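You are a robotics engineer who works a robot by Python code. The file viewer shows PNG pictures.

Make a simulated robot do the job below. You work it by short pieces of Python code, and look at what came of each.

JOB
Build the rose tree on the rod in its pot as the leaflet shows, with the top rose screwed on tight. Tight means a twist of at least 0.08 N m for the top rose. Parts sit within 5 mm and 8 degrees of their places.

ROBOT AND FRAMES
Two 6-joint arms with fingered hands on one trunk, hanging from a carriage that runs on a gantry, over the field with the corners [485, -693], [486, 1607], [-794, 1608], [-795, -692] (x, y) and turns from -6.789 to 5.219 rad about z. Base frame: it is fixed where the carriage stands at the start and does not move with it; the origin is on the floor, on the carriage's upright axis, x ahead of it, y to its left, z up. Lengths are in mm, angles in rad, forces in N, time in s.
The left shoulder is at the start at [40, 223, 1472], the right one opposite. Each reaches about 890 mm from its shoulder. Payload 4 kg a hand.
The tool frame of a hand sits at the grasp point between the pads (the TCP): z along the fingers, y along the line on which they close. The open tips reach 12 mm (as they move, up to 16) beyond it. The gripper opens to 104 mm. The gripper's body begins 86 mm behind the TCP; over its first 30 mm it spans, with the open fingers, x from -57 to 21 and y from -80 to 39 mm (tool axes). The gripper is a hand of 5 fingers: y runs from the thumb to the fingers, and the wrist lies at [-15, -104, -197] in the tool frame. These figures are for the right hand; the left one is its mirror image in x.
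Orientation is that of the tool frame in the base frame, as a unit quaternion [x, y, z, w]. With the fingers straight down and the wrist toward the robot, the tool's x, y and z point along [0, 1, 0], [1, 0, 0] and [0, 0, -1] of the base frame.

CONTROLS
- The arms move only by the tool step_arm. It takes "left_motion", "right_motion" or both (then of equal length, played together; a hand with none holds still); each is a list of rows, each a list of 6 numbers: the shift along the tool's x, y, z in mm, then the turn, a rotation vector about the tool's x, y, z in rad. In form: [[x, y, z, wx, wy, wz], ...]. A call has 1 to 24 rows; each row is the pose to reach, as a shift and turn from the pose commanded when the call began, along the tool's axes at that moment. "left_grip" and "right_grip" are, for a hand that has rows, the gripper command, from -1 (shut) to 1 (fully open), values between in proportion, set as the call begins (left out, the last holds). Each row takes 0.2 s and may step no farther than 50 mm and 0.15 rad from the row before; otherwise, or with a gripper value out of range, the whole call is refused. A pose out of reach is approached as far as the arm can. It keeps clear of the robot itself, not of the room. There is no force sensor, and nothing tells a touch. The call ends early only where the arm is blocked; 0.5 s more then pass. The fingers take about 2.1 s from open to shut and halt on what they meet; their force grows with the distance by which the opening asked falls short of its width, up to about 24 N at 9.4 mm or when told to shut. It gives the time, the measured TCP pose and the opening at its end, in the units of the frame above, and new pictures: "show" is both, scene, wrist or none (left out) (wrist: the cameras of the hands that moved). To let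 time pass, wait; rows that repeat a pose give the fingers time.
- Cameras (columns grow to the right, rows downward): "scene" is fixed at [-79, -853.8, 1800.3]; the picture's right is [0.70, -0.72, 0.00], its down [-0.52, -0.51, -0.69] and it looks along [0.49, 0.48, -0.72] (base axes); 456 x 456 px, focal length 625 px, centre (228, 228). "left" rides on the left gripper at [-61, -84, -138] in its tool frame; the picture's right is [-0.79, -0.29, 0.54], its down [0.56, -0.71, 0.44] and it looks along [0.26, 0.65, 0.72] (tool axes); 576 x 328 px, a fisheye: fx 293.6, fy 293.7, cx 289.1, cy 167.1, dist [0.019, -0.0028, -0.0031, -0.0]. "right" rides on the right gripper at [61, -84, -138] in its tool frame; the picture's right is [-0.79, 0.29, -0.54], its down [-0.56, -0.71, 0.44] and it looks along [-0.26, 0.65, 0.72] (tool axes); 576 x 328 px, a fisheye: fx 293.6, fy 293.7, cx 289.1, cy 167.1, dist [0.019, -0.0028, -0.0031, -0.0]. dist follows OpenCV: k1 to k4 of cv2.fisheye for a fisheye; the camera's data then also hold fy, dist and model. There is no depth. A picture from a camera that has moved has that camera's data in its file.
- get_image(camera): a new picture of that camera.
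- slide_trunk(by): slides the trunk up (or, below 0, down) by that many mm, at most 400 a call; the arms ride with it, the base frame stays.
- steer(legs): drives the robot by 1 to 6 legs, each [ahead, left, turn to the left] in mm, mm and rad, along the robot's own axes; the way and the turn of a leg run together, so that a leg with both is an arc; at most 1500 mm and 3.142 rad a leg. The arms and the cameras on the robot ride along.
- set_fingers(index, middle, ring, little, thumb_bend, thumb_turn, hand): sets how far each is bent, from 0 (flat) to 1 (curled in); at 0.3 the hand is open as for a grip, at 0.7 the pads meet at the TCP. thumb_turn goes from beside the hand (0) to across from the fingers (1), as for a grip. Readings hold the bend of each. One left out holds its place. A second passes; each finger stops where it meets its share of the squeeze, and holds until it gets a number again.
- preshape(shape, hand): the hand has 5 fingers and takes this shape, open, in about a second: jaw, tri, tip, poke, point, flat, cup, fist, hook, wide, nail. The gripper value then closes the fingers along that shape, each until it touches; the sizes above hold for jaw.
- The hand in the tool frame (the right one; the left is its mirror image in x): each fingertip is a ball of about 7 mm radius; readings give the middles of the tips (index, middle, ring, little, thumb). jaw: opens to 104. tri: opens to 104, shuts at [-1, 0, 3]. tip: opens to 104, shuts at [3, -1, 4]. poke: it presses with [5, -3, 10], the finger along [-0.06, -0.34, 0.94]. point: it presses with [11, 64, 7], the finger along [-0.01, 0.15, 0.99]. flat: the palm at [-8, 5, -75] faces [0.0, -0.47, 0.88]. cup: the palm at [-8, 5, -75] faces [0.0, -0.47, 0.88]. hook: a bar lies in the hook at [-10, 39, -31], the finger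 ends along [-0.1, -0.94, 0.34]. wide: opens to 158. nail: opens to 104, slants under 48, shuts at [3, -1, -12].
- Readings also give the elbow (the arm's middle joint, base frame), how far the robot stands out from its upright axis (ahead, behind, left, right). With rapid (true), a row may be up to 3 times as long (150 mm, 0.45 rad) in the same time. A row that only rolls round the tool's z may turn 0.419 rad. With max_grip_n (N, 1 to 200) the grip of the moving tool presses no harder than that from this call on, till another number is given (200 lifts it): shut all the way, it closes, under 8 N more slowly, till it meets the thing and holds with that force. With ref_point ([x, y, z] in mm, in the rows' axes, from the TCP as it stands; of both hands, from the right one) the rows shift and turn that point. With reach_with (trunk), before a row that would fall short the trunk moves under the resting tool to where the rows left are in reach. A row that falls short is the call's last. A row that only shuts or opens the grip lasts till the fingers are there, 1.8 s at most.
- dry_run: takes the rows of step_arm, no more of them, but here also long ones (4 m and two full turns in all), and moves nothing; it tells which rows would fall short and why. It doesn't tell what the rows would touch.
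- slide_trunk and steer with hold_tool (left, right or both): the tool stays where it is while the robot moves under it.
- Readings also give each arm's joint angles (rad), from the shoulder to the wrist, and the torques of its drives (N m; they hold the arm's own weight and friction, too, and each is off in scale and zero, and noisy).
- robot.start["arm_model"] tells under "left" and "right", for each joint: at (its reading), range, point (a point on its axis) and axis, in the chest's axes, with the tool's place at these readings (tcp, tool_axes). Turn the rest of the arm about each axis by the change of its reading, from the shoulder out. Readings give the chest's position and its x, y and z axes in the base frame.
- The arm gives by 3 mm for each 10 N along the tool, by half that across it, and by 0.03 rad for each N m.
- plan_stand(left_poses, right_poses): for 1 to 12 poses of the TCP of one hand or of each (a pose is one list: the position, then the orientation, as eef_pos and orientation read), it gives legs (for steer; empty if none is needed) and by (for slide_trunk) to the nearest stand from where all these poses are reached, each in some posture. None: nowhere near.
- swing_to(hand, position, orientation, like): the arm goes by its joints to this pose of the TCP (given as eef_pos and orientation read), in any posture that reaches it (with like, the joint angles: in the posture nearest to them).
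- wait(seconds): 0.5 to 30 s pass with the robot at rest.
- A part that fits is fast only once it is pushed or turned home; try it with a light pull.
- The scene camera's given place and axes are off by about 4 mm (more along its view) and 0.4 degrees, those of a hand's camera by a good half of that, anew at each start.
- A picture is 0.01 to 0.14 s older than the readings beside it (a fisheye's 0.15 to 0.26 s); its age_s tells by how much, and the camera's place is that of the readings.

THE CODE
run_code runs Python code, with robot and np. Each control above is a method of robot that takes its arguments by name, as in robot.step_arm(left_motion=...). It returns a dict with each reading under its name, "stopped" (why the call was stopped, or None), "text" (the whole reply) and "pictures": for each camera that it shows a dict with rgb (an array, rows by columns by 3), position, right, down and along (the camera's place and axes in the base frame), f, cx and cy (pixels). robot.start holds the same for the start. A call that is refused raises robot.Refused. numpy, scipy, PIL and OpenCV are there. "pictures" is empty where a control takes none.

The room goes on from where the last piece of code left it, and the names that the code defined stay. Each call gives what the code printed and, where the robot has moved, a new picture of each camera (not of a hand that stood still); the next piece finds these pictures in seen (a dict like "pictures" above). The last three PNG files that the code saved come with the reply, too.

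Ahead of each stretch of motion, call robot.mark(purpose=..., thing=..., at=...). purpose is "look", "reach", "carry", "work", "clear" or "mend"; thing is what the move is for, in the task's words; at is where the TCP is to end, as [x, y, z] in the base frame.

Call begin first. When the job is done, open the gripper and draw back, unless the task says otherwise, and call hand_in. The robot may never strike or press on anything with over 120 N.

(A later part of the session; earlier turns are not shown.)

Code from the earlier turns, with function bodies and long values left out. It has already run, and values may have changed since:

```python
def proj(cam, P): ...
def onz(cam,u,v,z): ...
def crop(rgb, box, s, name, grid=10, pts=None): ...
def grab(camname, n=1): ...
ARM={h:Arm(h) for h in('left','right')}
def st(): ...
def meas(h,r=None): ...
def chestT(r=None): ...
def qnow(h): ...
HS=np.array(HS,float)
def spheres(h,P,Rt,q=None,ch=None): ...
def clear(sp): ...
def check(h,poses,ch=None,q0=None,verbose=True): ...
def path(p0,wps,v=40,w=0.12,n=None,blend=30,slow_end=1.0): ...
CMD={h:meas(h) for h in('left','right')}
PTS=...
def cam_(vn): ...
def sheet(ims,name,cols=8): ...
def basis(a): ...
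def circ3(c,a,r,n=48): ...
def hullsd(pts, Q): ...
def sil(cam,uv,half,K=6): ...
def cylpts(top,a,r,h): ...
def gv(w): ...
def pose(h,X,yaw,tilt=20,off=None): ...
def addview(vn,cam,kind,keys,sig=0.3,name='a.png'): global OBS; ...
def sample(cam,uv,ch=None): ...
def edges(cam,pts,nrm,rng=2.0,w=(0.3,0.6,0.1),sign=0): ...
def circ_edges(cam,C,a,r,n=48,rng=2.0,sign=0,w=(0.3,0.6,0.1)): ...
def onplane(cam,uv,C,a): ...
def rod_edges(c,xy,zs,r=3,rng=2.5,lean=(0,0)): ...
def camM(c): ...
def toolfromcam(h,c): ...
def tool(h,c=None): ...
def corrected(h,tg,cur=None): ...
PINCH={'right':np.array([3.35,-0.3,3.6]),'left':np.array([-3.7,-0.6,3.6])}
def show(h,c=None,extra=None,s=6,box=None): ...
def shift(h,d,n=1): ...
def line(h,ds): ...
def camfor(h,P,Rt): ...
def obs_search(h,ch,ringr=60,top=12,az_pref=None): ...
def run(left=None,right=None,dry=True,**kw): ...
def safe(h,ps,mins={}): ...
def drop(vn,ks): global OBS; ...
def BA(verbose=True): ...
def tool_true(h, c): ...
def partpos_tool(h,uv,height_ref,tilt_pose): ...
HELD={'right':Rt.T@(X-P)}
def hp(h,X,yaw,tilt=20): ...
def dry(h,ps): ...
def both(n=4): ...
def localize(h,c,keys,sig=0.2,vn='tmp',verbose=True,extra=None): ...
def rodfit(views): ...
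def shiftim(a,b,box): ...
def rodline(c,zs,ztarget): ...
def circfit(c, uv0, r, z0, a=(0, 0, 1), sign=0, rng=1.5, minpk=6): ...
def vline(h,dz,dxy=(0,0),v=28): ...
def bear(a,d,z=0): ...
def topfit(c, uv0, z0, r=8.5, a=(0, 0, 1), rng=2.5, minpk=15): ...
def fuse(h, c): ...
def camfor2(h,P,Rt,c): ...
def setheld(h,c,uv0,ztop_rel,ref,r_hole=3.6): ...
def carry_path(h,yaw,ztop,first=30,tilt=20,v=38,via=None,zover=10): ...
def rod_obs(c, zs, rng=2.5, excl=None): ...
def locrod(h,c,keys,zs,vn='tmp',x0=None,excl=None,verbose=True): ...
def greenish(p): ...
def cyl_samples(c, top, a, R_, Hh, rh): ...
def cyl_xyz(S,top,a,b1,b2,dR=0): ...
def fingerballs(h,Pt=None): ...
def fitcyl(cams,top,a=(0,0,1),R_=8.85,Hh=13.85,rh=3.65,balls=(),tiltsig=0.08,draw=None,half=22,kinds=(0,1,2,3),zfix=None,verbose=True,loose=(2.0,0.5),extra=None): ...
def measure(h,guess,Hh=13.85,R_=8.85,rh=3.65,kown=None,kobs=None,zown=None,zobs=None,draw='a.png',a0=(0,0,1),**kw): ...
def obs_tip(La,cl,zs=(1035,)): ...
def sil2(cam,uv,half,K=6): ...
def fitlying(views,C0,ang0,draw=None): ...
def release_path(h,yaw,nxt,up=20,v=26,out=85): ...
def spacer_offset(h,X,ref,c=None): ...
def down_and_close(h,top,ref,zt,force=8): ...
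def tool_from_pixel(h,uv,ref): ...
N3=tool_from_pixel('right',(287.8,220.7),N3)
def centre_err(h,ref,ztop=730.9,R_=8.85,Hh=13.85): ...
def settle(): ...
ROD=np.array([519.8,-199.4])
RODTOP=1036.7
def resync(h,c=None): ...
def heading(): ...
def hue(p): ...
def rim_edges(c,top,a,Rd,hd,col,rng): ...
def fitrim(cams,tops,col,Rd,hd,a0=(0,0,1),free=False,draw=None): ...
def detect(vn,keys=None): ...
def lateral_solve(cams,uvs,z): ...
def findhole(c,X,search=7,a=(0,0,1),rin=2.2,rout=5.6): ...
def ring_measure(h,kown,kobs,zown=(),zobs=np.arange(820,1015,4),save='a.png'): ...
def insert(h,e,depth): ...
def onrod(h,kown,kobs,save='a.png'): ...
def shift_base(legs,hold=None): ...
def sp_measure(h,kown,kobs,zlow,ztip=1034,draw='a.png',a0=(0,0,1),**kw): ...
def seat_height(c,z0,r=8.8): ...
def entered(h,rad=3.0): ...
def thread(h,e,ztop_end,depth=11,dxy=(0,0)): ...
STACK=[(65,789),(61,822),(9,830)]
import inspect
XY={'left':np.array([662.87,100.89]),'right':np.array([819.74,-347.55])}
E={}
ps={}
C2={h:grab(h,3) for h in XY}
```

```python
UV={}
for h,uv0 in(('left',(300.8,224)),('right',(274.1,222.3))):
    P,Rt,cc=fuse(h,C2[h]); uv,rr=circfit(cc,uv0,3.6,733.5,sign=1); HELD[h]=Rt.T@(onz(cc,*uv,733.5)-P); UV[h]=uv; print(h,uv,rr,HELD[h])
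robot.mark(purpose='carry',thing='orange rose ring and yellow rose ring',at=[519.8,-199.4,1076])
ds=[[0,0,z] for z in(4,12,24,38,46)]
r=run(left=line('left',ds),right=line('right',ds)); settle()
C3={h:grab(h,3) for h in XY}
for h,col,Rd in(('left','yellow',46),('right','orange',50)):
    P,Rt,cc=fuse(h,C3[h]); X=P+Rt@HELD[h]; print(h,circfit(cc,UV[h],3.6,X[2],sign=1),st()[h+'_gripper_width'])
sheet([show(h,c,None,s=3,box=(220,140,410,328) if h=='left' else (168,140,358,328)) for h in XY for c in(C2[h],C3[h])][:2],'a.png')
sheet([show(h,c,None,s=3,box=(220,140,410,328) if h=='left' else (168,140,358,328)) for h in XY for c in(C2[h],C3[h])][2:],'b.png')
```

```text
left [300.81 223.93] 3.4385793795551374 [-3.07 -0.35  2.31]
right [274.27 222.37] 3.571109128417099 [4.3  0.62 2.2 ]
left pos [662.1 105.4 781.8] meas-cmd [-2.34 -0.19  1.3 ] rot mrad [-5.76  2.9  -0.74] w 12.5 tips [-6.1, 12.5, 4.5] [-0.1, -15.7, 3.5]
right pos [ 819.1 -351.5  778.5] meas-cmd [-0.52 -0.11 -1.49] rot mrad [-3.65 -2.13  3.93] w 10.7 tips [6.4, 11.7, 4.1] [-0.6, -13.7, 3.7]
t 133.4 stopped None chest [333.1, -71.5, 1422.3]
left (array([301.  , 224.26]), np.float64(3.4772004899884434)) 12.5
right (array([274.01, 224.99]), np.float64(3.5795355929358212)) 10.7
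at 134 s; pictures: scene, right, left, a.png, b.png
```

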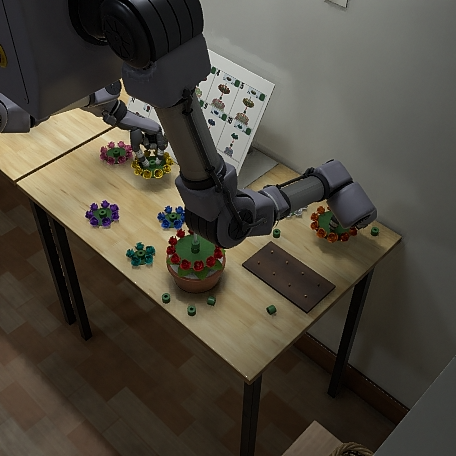

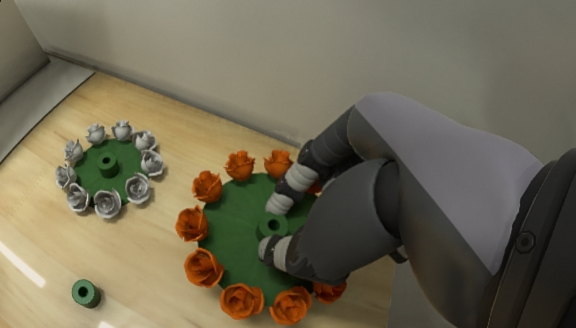

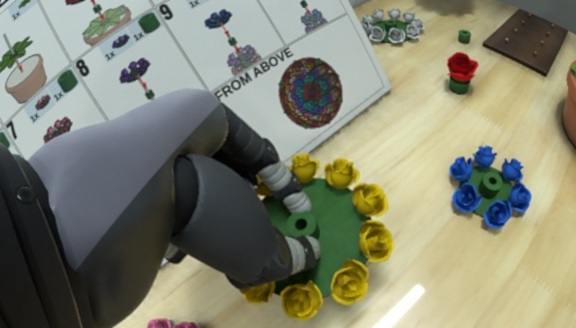

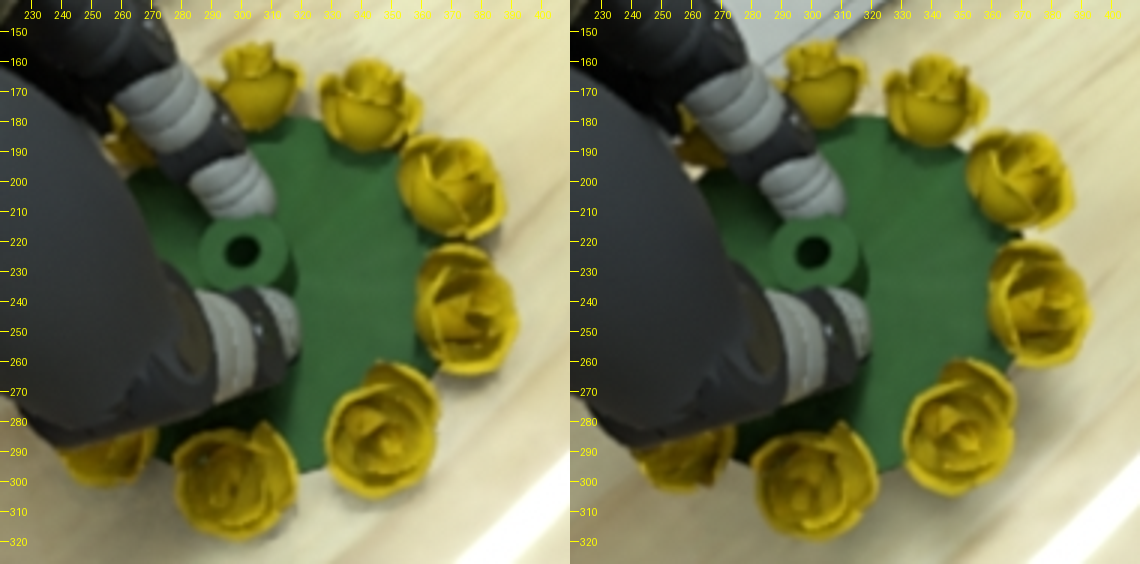

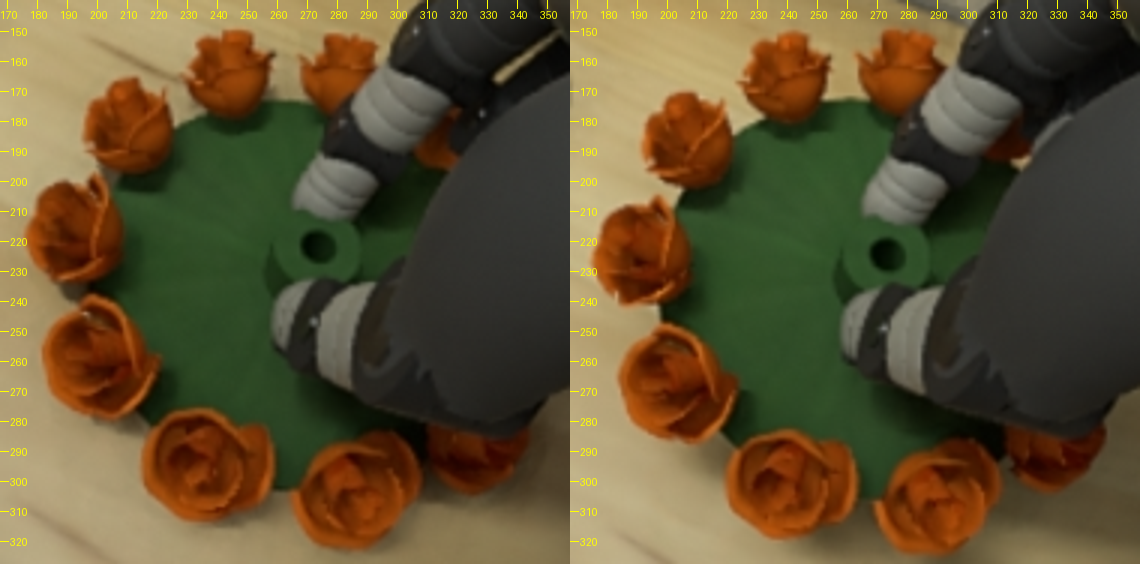

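```python
c4=grab('right',3); P,Rt,cc=fuse('right',c4); X=P+Rt@HELD['right']; uv,rr=circfit(cc,(274,225),3.6,X[2],sign=1); print(uv, np.abs(c4['rgb'].astype(int)-C3['right']['rgb'])[150:320,180:330].mean())
HELD['right']=Rt.T@(onz(cc,*uv,X[2])-P); print(HELD)
chC=chestT(); dx=chC[0][0]-119; print(dx,heading())
tR=hp('right',np.r_[ROD+[dx,0],1076],30); tL=pose('left',[592+dx,25,1045],-45)
pR=path(CMD['right'],[hp('right',[800,-320,900],8),tR],v=44,blend=60); n=len(pR)
pL=path(CMD['left'],[pose('left',[700,75,930],-32),tL],n=n,blend=60)
print(n); check('right',pR); check('left',pL)
for h,ps,R_ in(('left',pL,53),('right',pR,57)):
    sp=np.array([np.r_[p+Rt@HELD[h]-[0,0,6],R_] for p,Rt in ps]); print(h,clear(sp))
    print(dry(h,ps))
# ride back
for h,t in(('right',tR),('left',tL)):
    q=check(h,[t],verbose=False,q0=check(h,pR if h=='right' else pL,verbose=False)[3])[3]
    for s_ in(0,0.25,0.5,0.75,1):
        d=np.array([-dx*s_,0,0]); print(h,s_,{k:round(v) for k,v in clear(spheres(h,t[0]+d,t[1],q,(chC[0]+d,chC[1]))).items()})
```

```text
[273.99 224.99] 3.380549019607843
{'right': array([ 3.93, -1.09,  2.07]), 'left': array([-3.07, -0.35,  2.31])}
214.0 0.0010999995563336555
10
right n 10 ikerr 0.0 margin 0.12 dq 0.18 {'rod': 57, 'stack': 203, 'table': 95, 'leaflet': 190, 'wall': 82} q [ 0.08 -0.13  2.3   0.47 -1.89 -0.16]
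left n 10 ikerr 0.0 margin 0.16 dq 0.13 {'rod': 255, 'stack': 267, 'table': 94, 'leaflet': 83, 'wall': 58} q [ 0.3  -0.15  1.89  0.54 -1.85 -0.4 ]
left {'rod': np.float64(272.95016467271154), 'stack': np.float64(214.87245492732563), 'table': np.float64(19.948108549877134), 'leaflet': np.float64(50.7133152015884), 'wall': np.float64(85.62040287390721)}
every row is in reach
right {'rod': np.float64(156.61153995044376), 'stack': np.float64(189.59496538864576), 'table': np.float64(17.561129359661777), 'leaflet': np.float64(154.64534769311047), 'wall': np.float64(72.49293314079807)}
every row is in reach
right 0 {'rod': 57, 'stack': 216, 'table': 316, 'leaflet': 205, 'wall': 140}
right 0.25 {'rod': 88, 'stack': 228, 'table': 316, 'leaflet': 242, 'wall': 194}
right 0.5 {'rod': 99, 'stack': 249, 'table': 316, 'leaflet': 284, 'wall': 247}
right 0.75 {'rod': 65, 'stack': 262, 'table': 316, 'leaflet': 327, 'wall': 301}
right 1 {'rod': 60, 'stack': 261, 'table': 316, 'leaflet': 371, 'wall': 354}
left 0 {'rod': 255, 'stack': 321, 'table': 338, 'leaflet': 97, 'wall': 58}
left 0.25 {'rod': 262, 'stack': 326, 'table': 338, 'leaflet': 127, 'wall': 112}
left 0.5 {'rod': 277, 'stack': 330, 'table': 338, 'leaflet': 169, 'wall': 165}
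left 0.75 {'rod': 243, 'stack': 308, 'table': 338, 'leaflet': 213, 'wall': 219}
left 1 {'rod': 216, 'stack': 292, 'table': 338, 'leaflet': 258, 'wall': 272}
at 134 s; pictures: scene
```

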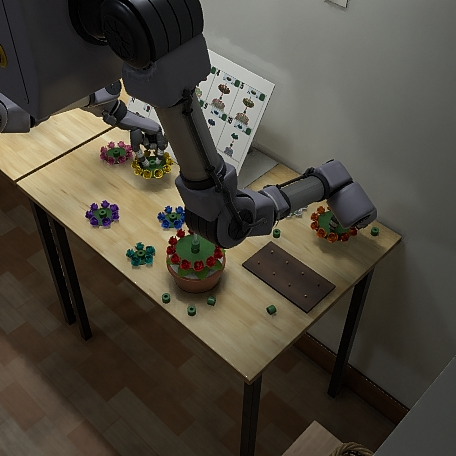

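```python
pR=path(CMD['right'],[hp('right',[800,-320,900],8),tR],n=12,blend=60); pL=path(CMD['left'],[pose('left',[700,75,930],-32),tL],n=12,blend=60)
r=run(left=pL,right=pR)
print(np.round(meas('right')[0]+meas('right')[1]@HELD['right'],1))
assert (meas('right')[0]+meas('right')[1]@HELD['right'])[2]>1072
shift_base([[-dx,0,0]])
KOBS_L=['sp_near','sp_mid','sp_set','white','pin1','pin2','pin5','pin6','pin8']
KOWN_R=['purple','blue']
print(meas('right')[0]+meas('right')[1]@HELD['right'])
```

```text
left pos [ 807.3   26.6 1046.8] meas-cmd [-1.93 -0.51 -0.39] rot mrad [-1.51  5.18 -1.43] w 15.5 tips [-5.8, 10.3, 4.1] [-0.4, -15.9, 1.7]
right pos [ 736.  -203.1 1076. ] meas-cmd [-0.94 -0.44 -0.6 ] rot mrad [-3.4  -4.31  6.03] w 11.9 tips [7.3, 11.6, 3.4] [1.2, -14.1, 2.2]
t 136.8 stopped None chest [333.1, -71.6, 1422.3]
[ 732.8 -199.9 1075.4]
steer None [120.0, -71.3, 1421.9] 0.0011 []
left pos [ 592.5   26.7 1046.9] meas-cmd [-1.02 -0.01  0.09] rot mrad [-1.51  5.18 -1.43] w 15.5 tips [-5.8, 10.3, 4.1] [-0.4, -15.9, 1.7]
right pos [ 520.6 -203.3 1076.1] meas-cmd [-0.51 -1.07 -0.31] rot mrad [-3.4  -4.31  6.03] w 10.3 tips [7.3, 11.6, 3.4] [0.2, -14.0, 4.5]
t 139.2 stopped None chest [119.9, -71.3, 1421.9]
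[ 517.45 -200.06 1075.48]
at 139 s; pictures: scene, right, left
```

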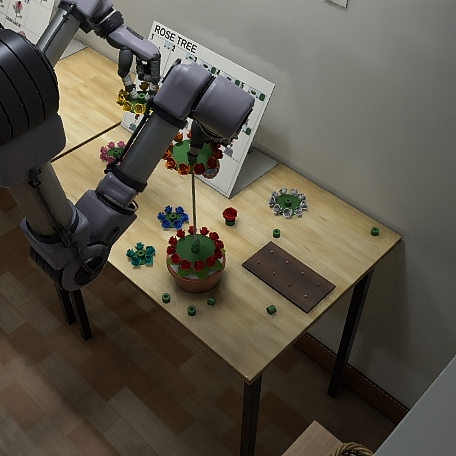

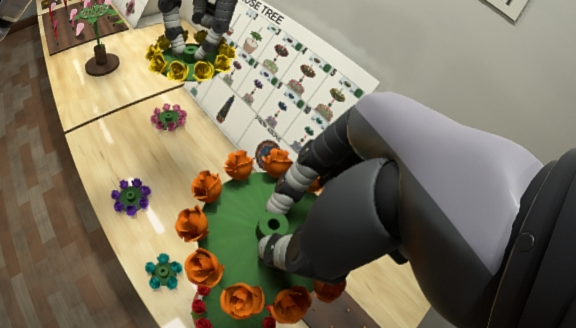

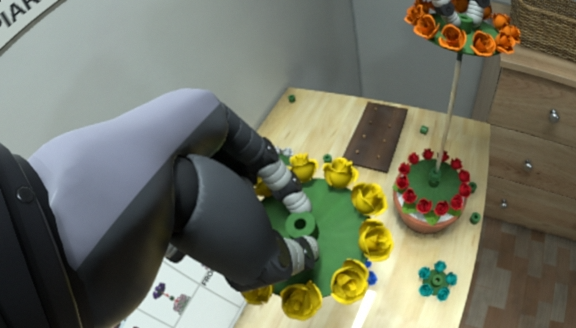

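```python
KO=['sp_far','sp_mid','sp_near','teal','pin1','pin2','pin3','pin4','pin5','pin6','pin7','pin8']
b_=grab('left',4); co=locrod('left',b_,KO,np.r_[np.arange(850,1000,8),np.arange(1000,1032,2)],'obs')
a_=grab('right',4); cw=locrod('right',a_,['purple','teal'],[],'own')
e=ring_measure('right',['purple','teal'],KO,zobs=np.r_[np.arange(850,1000,8),np.arange(1000,1032,2)]); print(e)
crop(b_['rgb'],(400,0,530,110),8,None,10,proj(co,np.array([np.r_[ROD,RODTOP]]))-.5).save('b.png')
```

```text
loc left [-0.18  0.45 -0.18 -2.06 -0.66 -0.17] {'sp_far': 0.55, 'sp_mid': 0.21, 'sp_near': 0.42, 'teal': 0.31, 'pin1': 0.4, 'pin2': 0.19, 'pin3': 0.25, 'pin4': 0.05, 'pin5': 0.19, 'pin6': 0.3, 'pin7': 0.6, 'pin8': 0.23} rod [(850, -0.0), (858, -0.0), (866, 0.4), (874, 0.2), (882, 1.3), (890, 0.1), (898, 0.1), (906, -0.1), (914, -0.1), (922, 0.3), (930, -0.0), (986, -0.0), (994, -0.1), (1026, 0.1), (1028, -0.1)] 15
loc right [ 0.29  0.43 -0.07 -0.82  0.39 -0.72] {'purple': 0.09, 'teal': 0.22} rod [] 0
VD [ 0.29  0.44 -0.07 -0.85  0.42 -0.73] [-0.16  0.5  -0.25 -2.   -0.67 -0.17] u [273.89 224.27] [463.87  17.62]
tri [ 0.08  1.25 37.26] [array([ 0.6, -0.3]), array([0.3, 0.2])] lateral [0.45 1.71]
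[ 0.35  1.6  37.26]
at 139 s; pictures: a.png, b.png
```

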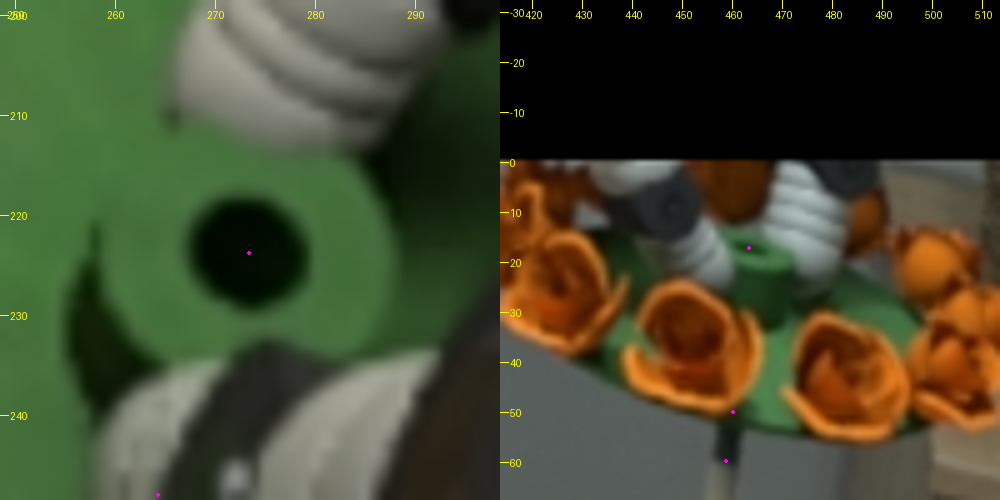

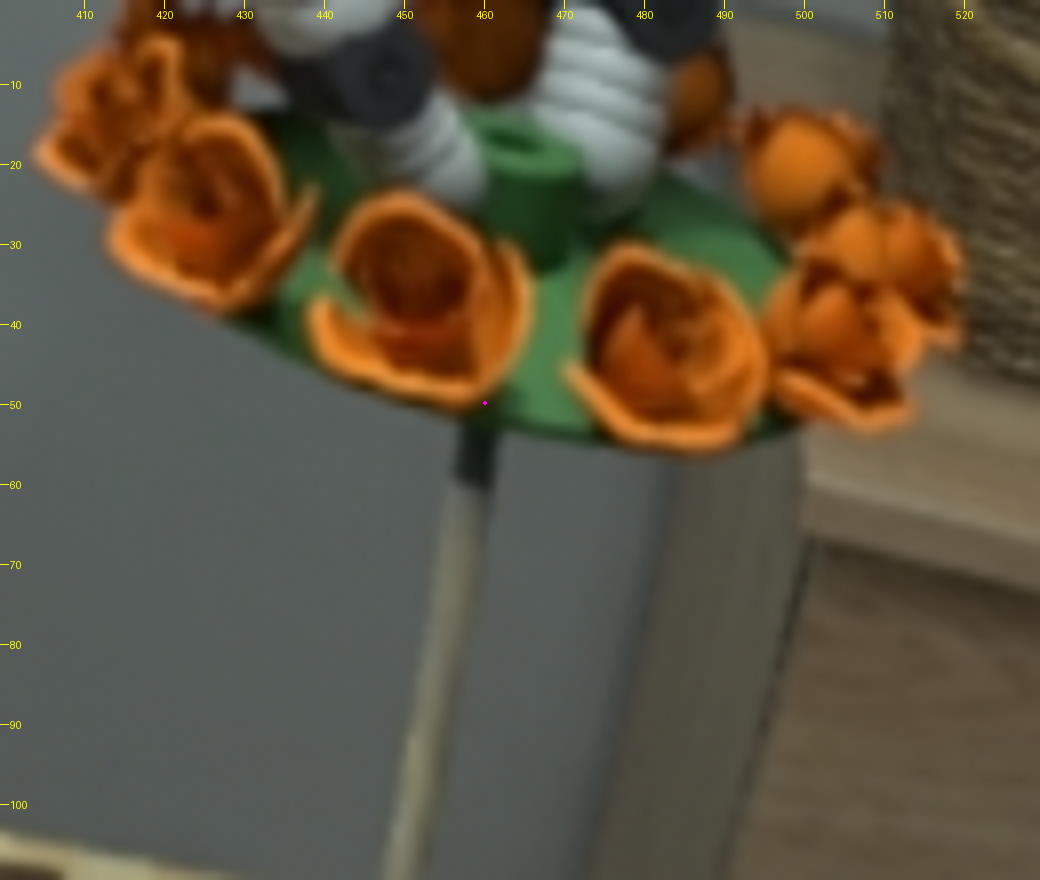

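```python
d=np.array([-e[0],-e[1],-(e[2]-18.5)])
r=run(right=line('right',[d*[1,1,.5],d*[1,1,.88],d])); settle()
ZO=np.r_[np.arange(850,930,8),np.arange(980,1012,3)]
e=ring_measure('right',['purple','teal'],KO,zobs=ZO); print(e)
cs=grab('scene',6); u=proj(cs,np.r_[ROD,RODTOP]); crop(cs['rgb'],(u[0]-35,u[1]-35,u[0]+35,u[1]+35),10,None,10).save('b.png')
```

```text
right pos [ 520.8 -203.6 1057.4] meas-cmd [ 0.05  0.23 -0.25] rot mrad [-5.11 -3.33  6.33] w 10.3 tips [7.3, 11.6, 3.4] [0.2, -14.0, 4.5]
t 140.1 stopped None chest [119.8, -71.3, 1421.9]
VD [-0.19  0.57 -0.18 -1.34 -0.77 -0.72] [-0.36  0.39 -0.13 -2.31 -0.54 -0.45] u [273.86 224.29] [462.55  33.71]
tri [-0.02 -0.61 18.97] [array([ 0.3, -0.2]), array([0.2, 0.1])] lateral [ 0.19 -0.33]
[ 0.14 -0.4  18.97]
at 141 s; pictures: scene, right, a.png, b.png
```

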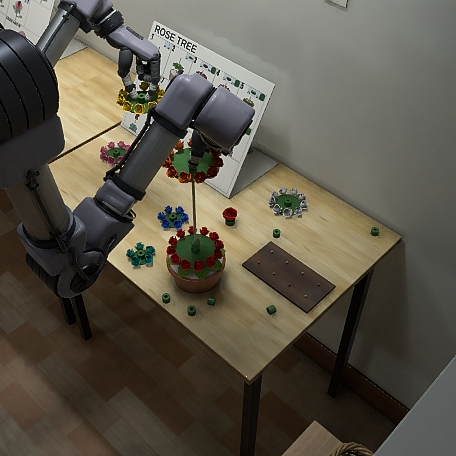

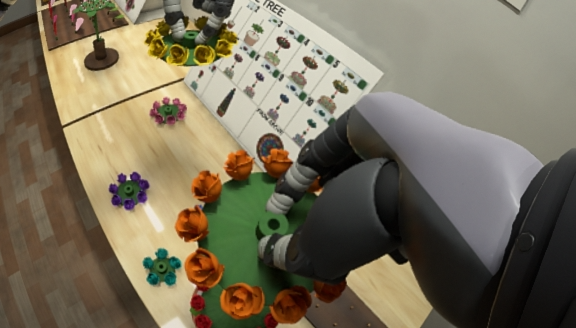

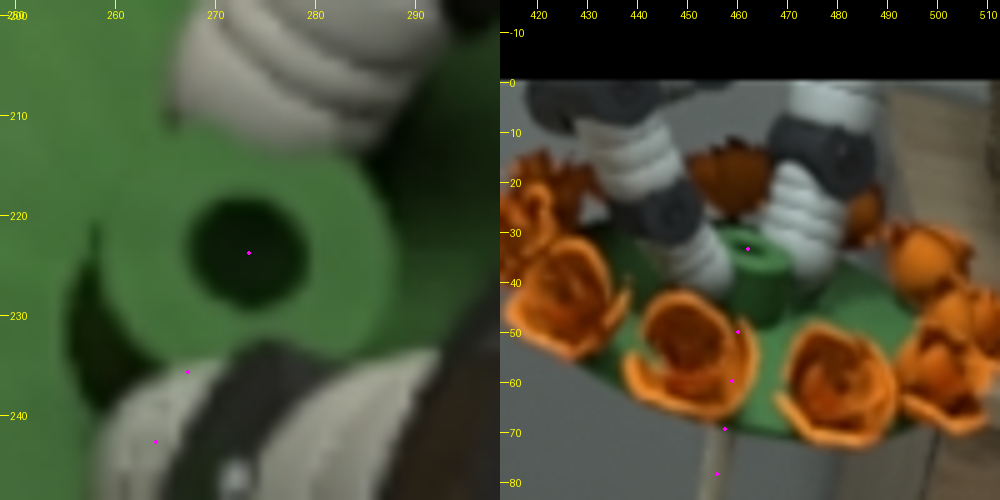

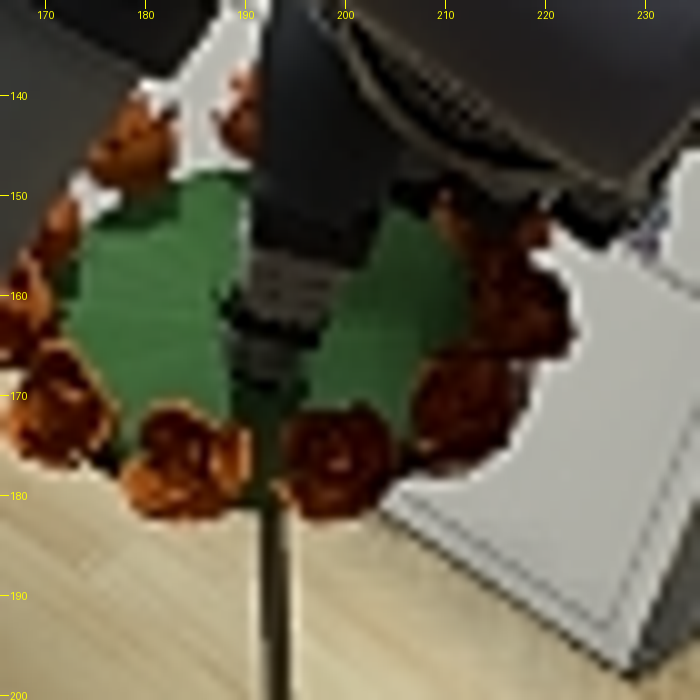

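```python
robot.mark(purpose='carry',thing='orange rose ring',at=[520.8,-203.4,845])
e0=e.copy(); insert('right',np.array([0.1,-0.28,0]),10)
e=ring_measure('right',['purple','teal'],KO,zobs=ZO[ZO<1003]); print(e, st()['right_joint torques'])
```

```text
right pos [ 521.5 -204.2 1046.4] meas-cmd [ 0.85 -0.65 -1.25] rot mrad [-4.94 -3.03  5.35] w 10.3 tips [7.3, 11.6, 3.4] [0.2, -14.0, 4.5]
t 141.7 stopped None chest [119.8, -71.3, 1421.9]
VD [ 0.13  0.32 -0.08 -0.67  0.2  -0.31] [ 0.    0.54 -0.28 -2.02 -1.23 -0.18] u [273.86 224.27] [461.74  42.9 ]
tri [-0.58 -0.13  8.65] [array([ 0.4, -0.2]), array([0.2, 0.2])] lateral [-0.33  0.19]
[-0.4   0.11  8.65] [8.96, -1.4, -0.12, 6.66, -0.06, 0.59, -0.06]
at 142 s; pictures: scene, right, a.png
```

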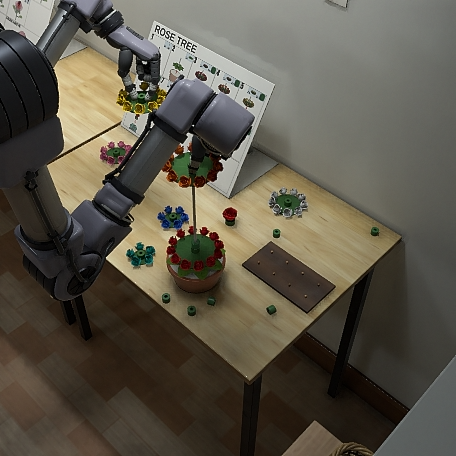

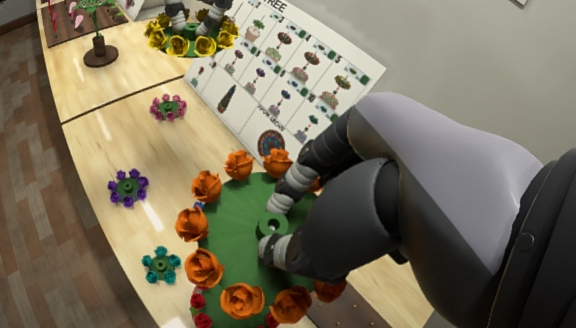

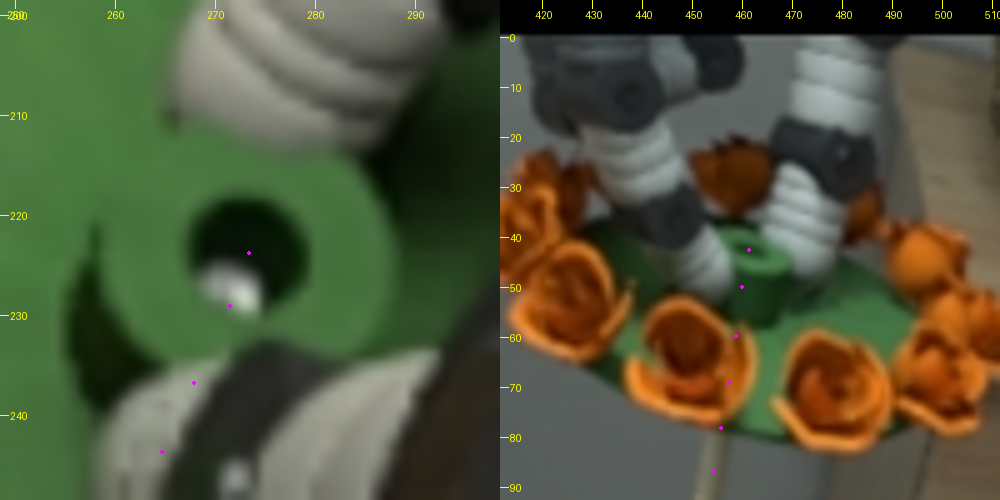

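```python
ps=vline('right',845-(RODTOP+e[2]),(0,0),v=32); safe('right',ps,dict(rod=8))
r=run(right=ps); settle()
X=onrod('right',[],KO)
P,Rt,cw=fuse('right',grab('right',2)); 
```

```text
right n 8 ikerr 0.0 margin 0.25 dq 0.09 {'rod': 13, 'stack': 37, 'table': 142, 'leaflet': 264, 'wall': 356} q [-0.09 -0.06  1.71  0.55 -1.22 -0.51]
right pos [ 521.7 -204.5  846.2] meas-cmd [ 1.05 -0.95 -1.1 ] rot mrad [-3.4  -4.31  6.03] w 11.2 tips [7.3, 11.6, 3.4] [1.1, -14.6, 2.5]
t 144.3 stopped None chest [119.9, -71.3, 1422.0]
held at [ 519.04 -200.67  846.08] off [-0.76 -1.27] tip deflection px 0.34 [7.4, -0.67, -0.05, 7.64, -0.11, 0.4, -0.05]
at 145 s; pictures: scene, right, a.png
```

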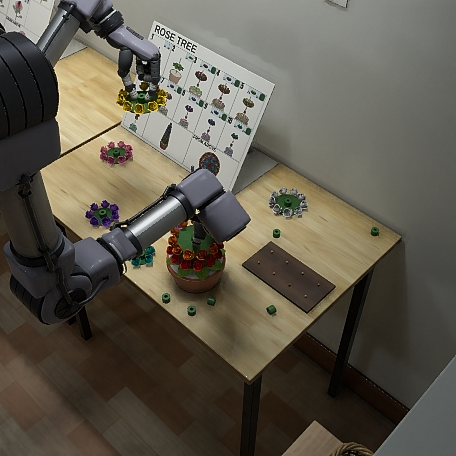

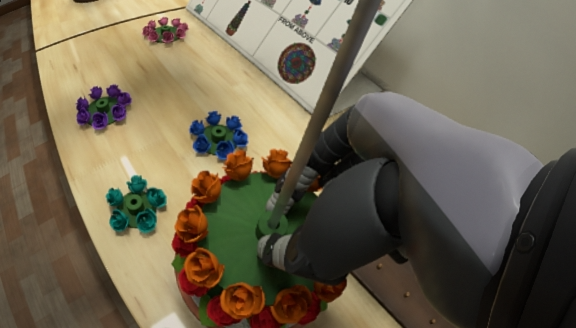

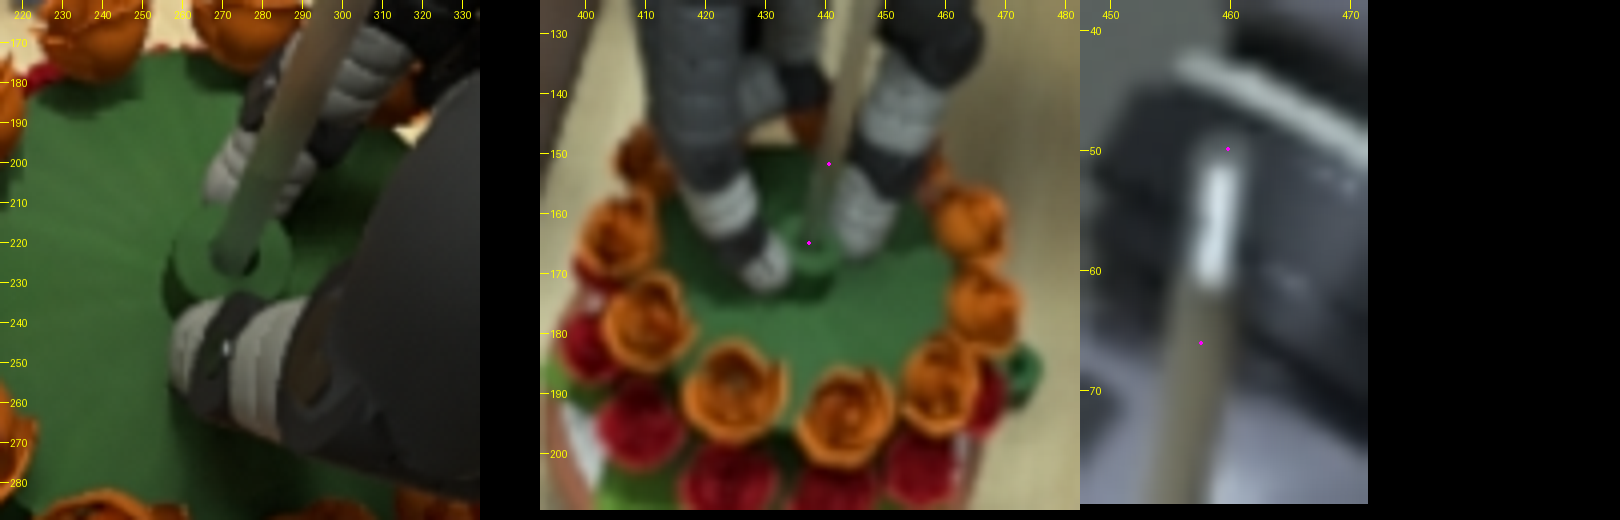

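```python
print(HS); print(ARM['right'].rng); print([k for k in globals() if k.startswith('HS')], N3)
TREE=[(65,789),(61,822),(57,849),(53,877),(49,905),(44.5,933),(40.5,961),(38,989),(33.5,1017)]
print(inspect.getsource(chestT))
def tryp(h,X,yaw,tilt,ref,ch=None,q0=None):
    P,Rt=pose(h,X,yaw,tilt,ref); c,Rc_=ch or chestT(); a=ARM[h]
    best=None
    for q_ in ([q0] if q0 is not None else [qnow(h)]):
        q,e=a.ik(Rc_.T@(P-c),Rc_.T@Rt,q_); q,e=a.ik(Rc_.T@(P-c),Rc_.T@Rt,q)
        m=np.min(np.minimum(q-a.rng[:,0],a.rng[:,1]-q)); best=(e,m,clear(spheres(h,P,Rt,q,(c,Rc_))),q)
    return best
for nm,X in(('set',[441.3,-265.8,729.5]),('near',[425.9,-202.9,729.5])):
    for k in(3,6):
        STACK[:]=TREE[:k]
        for tilt in(20,30):
            print(nm,k,tilt,[(yaw,round(float(t[0]),1),round(float(t[1]),2),round(t[2]['stack']),round(float(t[3][1]),2)) for yaw in(-60,-45,-30,-15,0,15,30) for t in[tryp('right',X,yaw,tilt,N3)]])
STACK[:]=TREE[:3]
```

```text
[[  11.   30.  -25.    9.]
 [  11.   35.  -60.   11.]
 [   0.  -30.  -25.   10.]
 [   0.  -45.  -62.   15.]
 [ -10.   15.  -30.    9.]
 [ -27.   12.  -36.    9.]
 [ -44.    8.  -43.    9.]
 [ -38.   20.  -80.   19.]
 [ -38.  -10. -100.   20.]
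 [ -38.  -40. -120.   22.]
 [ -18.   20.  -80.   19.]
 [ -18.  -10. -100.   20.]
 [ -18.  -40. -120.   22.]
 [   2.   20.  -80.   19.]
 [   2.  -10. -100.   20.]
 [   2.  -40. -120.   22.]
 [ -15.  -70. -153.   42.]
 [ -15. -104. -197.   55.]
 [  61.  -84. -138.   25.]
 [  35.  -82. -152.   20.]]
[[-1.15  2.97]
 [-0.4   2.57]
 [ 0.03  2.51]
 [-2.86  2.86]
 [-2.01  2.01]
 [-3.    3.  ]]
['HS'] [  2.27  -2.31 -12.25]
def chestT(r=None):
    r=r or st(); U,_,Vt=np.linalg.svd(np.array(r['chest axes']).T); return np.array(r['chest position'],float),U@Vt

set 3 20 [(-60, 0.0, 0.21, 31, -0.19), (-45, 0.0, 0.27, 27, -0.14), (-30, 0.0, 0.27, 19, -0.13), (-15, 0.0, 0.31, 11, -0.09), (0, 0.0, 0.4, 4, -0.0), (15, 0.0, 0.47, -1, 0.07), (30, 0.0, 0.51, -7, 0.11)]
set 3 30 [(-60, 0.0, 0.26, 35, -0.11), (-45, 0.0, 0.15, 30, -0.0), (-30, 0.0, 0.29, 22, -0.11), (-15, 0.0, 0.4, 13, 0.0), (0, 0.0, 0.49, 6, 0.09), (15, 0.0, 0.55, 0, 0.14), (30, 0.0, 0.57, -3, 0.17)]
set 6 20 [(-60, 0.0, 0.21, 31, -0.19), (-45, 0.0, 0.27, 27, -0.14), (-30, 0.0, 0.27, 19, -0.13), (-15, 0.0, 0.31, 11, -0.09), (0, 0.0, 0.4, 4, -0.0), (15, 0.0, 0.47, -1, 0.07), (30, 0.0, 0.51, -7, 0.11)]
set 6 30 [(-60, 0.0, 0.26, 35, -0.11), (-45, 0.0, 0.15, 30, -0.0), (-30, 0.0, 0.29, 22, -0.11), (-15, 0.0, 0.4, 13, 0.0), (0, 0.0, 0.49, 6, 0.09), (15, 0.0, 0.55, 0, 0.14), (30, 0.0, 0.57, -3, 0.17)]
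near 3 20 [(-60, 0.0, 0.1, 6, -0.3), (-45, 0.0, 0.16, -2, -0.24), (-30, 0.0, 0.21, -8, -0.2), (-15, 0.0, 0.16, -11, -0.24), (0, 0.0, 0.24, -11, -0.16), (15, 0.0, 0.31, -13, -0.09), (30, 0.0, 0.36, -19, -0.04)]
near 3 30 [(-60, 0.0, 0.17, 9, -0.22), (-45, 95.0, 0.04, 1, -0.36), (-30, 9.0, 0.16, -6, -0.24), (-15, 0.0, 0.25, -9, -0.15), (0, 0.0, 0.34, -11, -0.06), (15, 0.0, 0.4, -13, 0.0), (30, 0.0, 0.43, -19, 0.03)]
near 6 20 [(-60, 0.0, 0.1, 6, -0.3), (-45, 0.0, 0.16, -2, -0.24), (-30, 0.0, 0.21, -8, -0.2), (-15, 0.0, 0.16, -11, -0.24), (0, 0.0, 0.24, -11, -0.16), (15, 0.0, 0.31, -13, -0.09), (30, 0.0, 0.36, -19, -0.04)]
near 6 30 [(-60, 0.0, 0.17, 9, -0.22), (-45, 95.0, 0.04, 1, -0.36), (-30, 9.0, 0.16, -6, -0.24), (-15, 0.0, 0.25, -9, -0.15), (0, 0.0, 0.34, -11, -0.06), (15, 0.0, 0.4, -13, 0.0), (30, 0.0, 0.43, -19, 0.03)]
at 145 s; pictures: none, as the robot has not moved
```

```python
ZSP=731.3
Xs=PTS['sp_set'].copy(); print(Xs)
nxt=[pose('right',np.r_[ROD+bear(-100,112,0)[:2],850],0),pose('right',np.r_[Xs[:2]+[0,-6],800],-35),pose('right',np.r_[Xs[:2],756],-40)]
ps=release_path('right',30,nxt,up=26,v=30,out=90); print(len(ps)); 
STACK[:]=TREE[:3]
for p in ps: print(np.round(p[0]+p[1]@PINCH['right']),{k:round(v) for k,v in check('right',[p],verbose=False)[2].items() if k in('rod','stack')},round(float(np.linalg.norm((p[0]+p[1]@PINCH['right'])[:2]-ROD))))
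print(dry('right',ps))
robot.mark(purpose='clear',thing='orange rose ring',at=[565,-277,872])
r=run(right=line('right',[[-0.3,0.5,-1.5]]),right_grip=gv(29)); settle()
c=grab('right',2); show('right',c,s=4).save('a.png'); print(st()['right_gripper_width'],seat_height(fuse('right',c)[2],842))
```

```text
[ 441.31 -265.82  731.34]
16
[ 519. -203.  859.] {'rod': 15, 'stack': 25} 3
[ 533. -226.  870.] {'rod': 31, 'stack': 37} 29
[ 547. -252.  873.] {'rod': 55, 'stack': 44} 59
[ 562. -277.  874.] {'rod': 83, 'stack': 57} 88
[ 549. -285.  869.] {'rod': 84, 'stack': 54} 91
[ 535. -292.  863.] {'rod': 85, 'stack': 51} 94
[ 521. -299.  858.] {'rod': 90, 'stack': 50} 100
[ 507. -307.  852.] {'rod': 97, 'stack': 52} 108
[ 494. -305.  845.] {'rod': 98, 'stack': 50} 109
[ 482. -298.  835.] {'rod': 95, 'stack': 43} 105
[ 471. -291.  825.] {'rod': 92, 'stack': 39} 103
[ 459. -283.  815.] {'rod': 92, 'stack': 38} 103
[ 448. -276.  805.] {'rod': 93, 'stack': 37} 105
[ 441. -270.  787.] {'rod': 94, 'stack': 36} 106
[ 441. -267.  766.] {'rod': 93, 'stack': 31} 104
[ 441. -266.  756.] {'rod': 92, 'stack': 30} 103
right hand would fall short: row 14, 15, 16 (row 14: the arm would meet the robot's body; short by 19.0 mm and 0.087 rad; another posture of the arm reaches the last pose; with reach_with the robot looks for a place from which the
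right pos [ 521.2 -204.3  846.2] meas-cmd [ 0.85 -1.25  0.4 ] rot mrad [-3.4  -4.31  6.03] w 13.4 tips [6.9, 12.8, 4.1] [1.0, -14.8, 3.1]
t 145.5 stopped None chest [119.9, -71.4, 1422.0]
34.3 (np.float32(46.416912), np.float64(842.75))
at 146 s; pictures: scene, right, a.png
```

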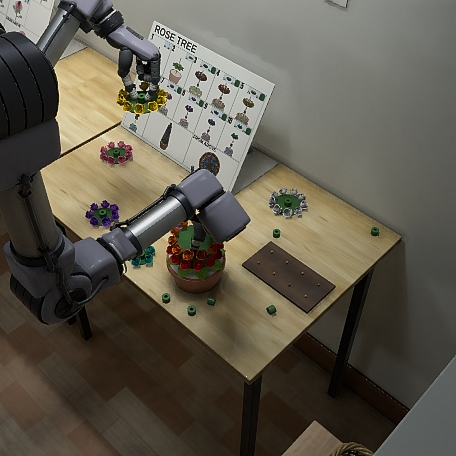

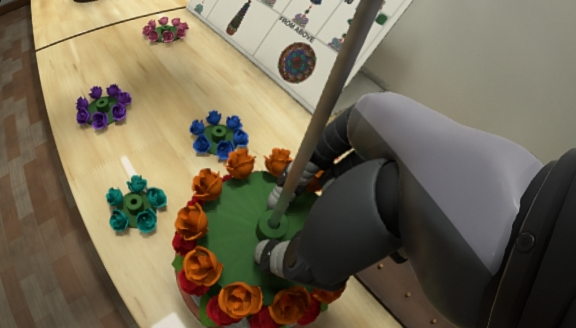

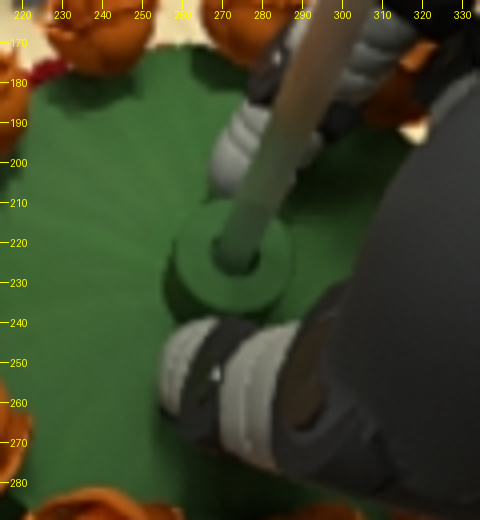

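```python
c=grab('right',3); P,Rt,cc=fuse('right',c); print(P+Rt@PINCH['right'],seat_height(cc,842),st()['right_gripper_width'],st()['right_fingertips'])
show('right',c,np.r_[circ3(np.r_[ROD,842],[0,0,1],9,24)],s=5).save('a.png')
for yw in(-30,-25,-20):
    nxt=[pose('right',np.r_[ROD+bear(-100,112,0)[:2],850],5),pose('right',np.r_[Xs[:2]+[0,-6],800],yw+5),pose('right',np.r_[Xs[:2],730.5],yw)]
    ps=release_path('right',30,nxt,up=26,v=36,out=90); print(yw,len(ps),dry('right',ps),check('right',ps,verbose=False)[2]['stack'])
```

```text
[ 518.95 -201.76  844.26] (np.float32(45.727867), np.float64(842.75)) 34.3 [[7.5, 23.5, 4.0], [-10.0, -4.0, -49.4], [-26.5, -7.4, -58.5], [-42.0, -9.4, -63.9], [1.0, -25.4, 2.6]]
-30 15 every row is in reach 24.838456674318707
-25 14 every row is in reach 22.147407218620003
-20 13 every row is in reach 19.47170717194919
at 146 s; pictures: scene, a.png
```

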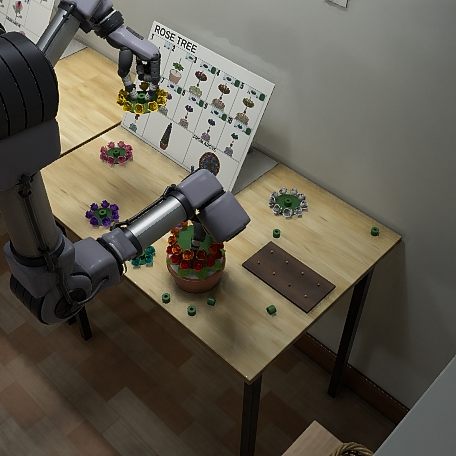

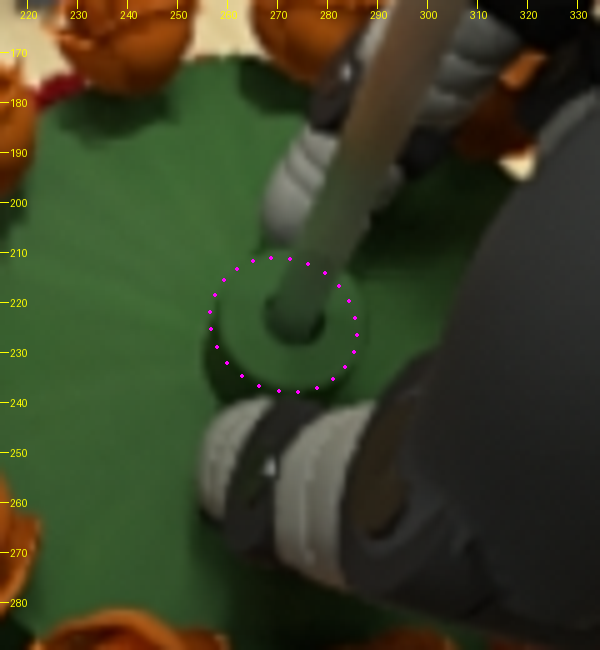

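```python
r=robot.get_image(camera='left'); print({k:r[k] for k in r if 'right_grip' in k or 'right_fingertips' in k or k=='time' or k=='right_eef_pos'})
b_=grab('left',4); co=locrod('left',b_,KO,np.arange(900,1030,5),'obs',verbose=False); print(seat_height(co,843))
u=proj(co,np.r_[ROD,844]); crop(b_['rgb'],(u[0]-30,u[1]-30,u[0]+30,u[1]+30),12,None,10,proj(co,circ3(np.r_[ROD,844],[0,0,1],9,24))-.5).save('a.png')
```

```text
{}
(np.float32(39.67395), np.float64(845.75))
at 146 s; pictures: a.png
```

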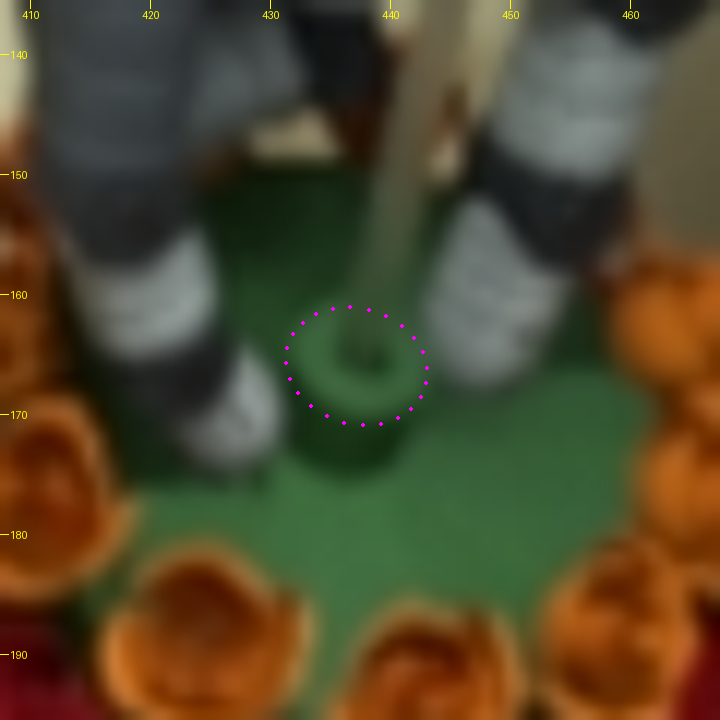

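```python
TREE=[(65,789),(61,822),(57,852),(53,882),(49,912),(44.5,942),(40.5,972),(38,1003),(33.5,1033)]; STACK[:]=TREE[:3]
yw=-25
nxt=[pose('right',np.r_[ROD+bear(-100,112,0)[:2],850],5),pose('right',np.r_[Xs[:2]+[0,-6],800],yw+4),pose('right',np.r_[Xs[:2],765],yw),pose('right',np.r_[Xs[:2],744],yw)]
ps=release_path('right',30,nxt,up=28,v=30,out=90); safe('right',ps)
robot.mark(purpose='reach',thing='spacer 3',at=[441.3,-265.8,731])
r=run(right=ps); settle()
e,lat,c=centre_err('right',PINCH['right'],ZSP); show('right',c,s=5).save('a.png'); print(st()['right_gripper_width'])
```

```text
right n 15 ikerr 0.0 margin 0.25 dq 0.16 {'rod': 13, 'stack': 21, 'table': 41, 'leaflet': 269, 'wall': 315} q [-0.41 -0.14  1.48 -0.2  -0.35  0.61]
right pos [ 442.7 -272.4  744.6] meas-cmd [ 2.27 -2.82 -1.59] rot mrad [-0.47 -2.22  6.23] w 29.9 tips [6.9, 21.4, 4.5] [0.2, -23.5, 3.1]
t 149.6 stopped None chest [119.8, -71.4, 1422.0]
pinch [ 443.38 -266.85  742.63] err [ -2.47   0.9  -11.32] lateral -0.21 along -2.62 pix [269.99 237.68]
29.9
at 150 s; pictures: scene, right, a.png
```

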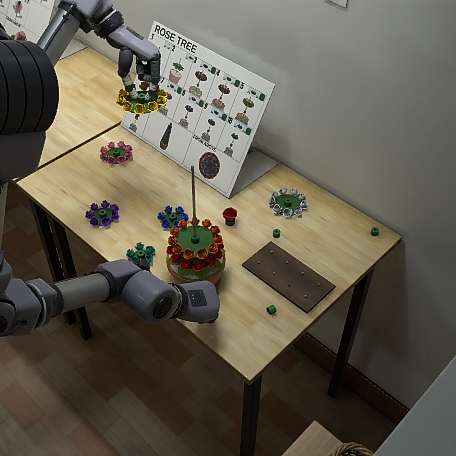

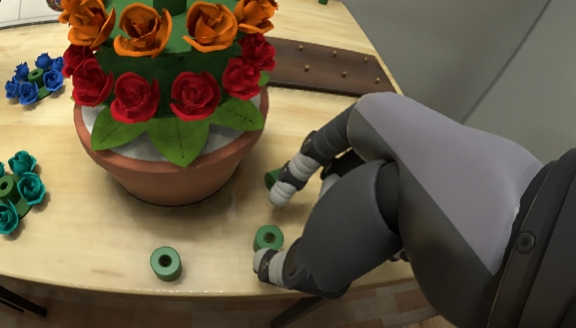

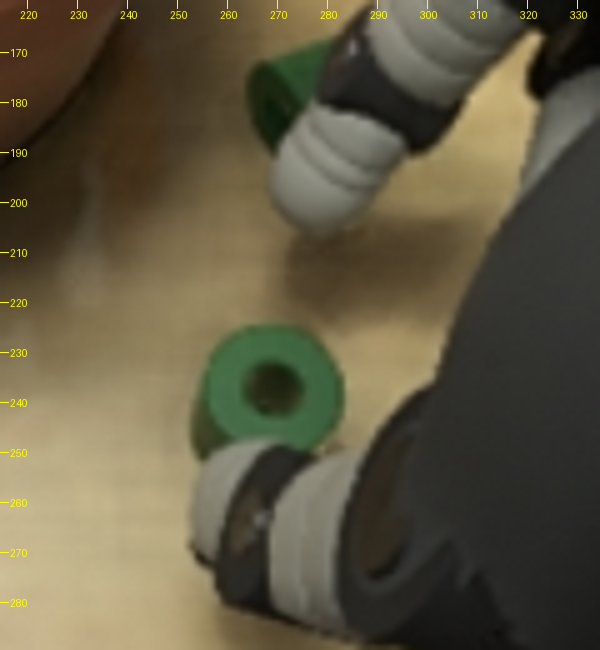

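```python
def go_down(h,e,zball,ztop=ZSP):
    d=np.r_[e[:2],e[2]+zball-ztop]; r=run(**{h:line(h,[d*[1,1,.35],d*[1,1,.8],d])}); settle()
go_down('right',e,730.2)
e,lat,c=centre_err('right',PINCH['right'],ZSP); show('right',c,s=6).save('a.png'); print(st()['right_gripper_width'])
```

```text
right pos [ 439.9 -270.8  733.6] meas-cmd [ 1.94 -2.12 -0.17] rot mrad [0.14 0.5  6.71] w 29.9 tips [6.9, 21.4, 4.5] [0.2, -23.5, 3.1]
t 151.1 stopped None chest [119.8, -71.4, 1421.9]
pinch [ 441.61 -265.87  730.66] err [-0.42 -0.21  0.64] lateral -0.37 along -0.29 pix [275.23 226.31]
29.9
at 152 s; pictures: scene, right, a.png
```

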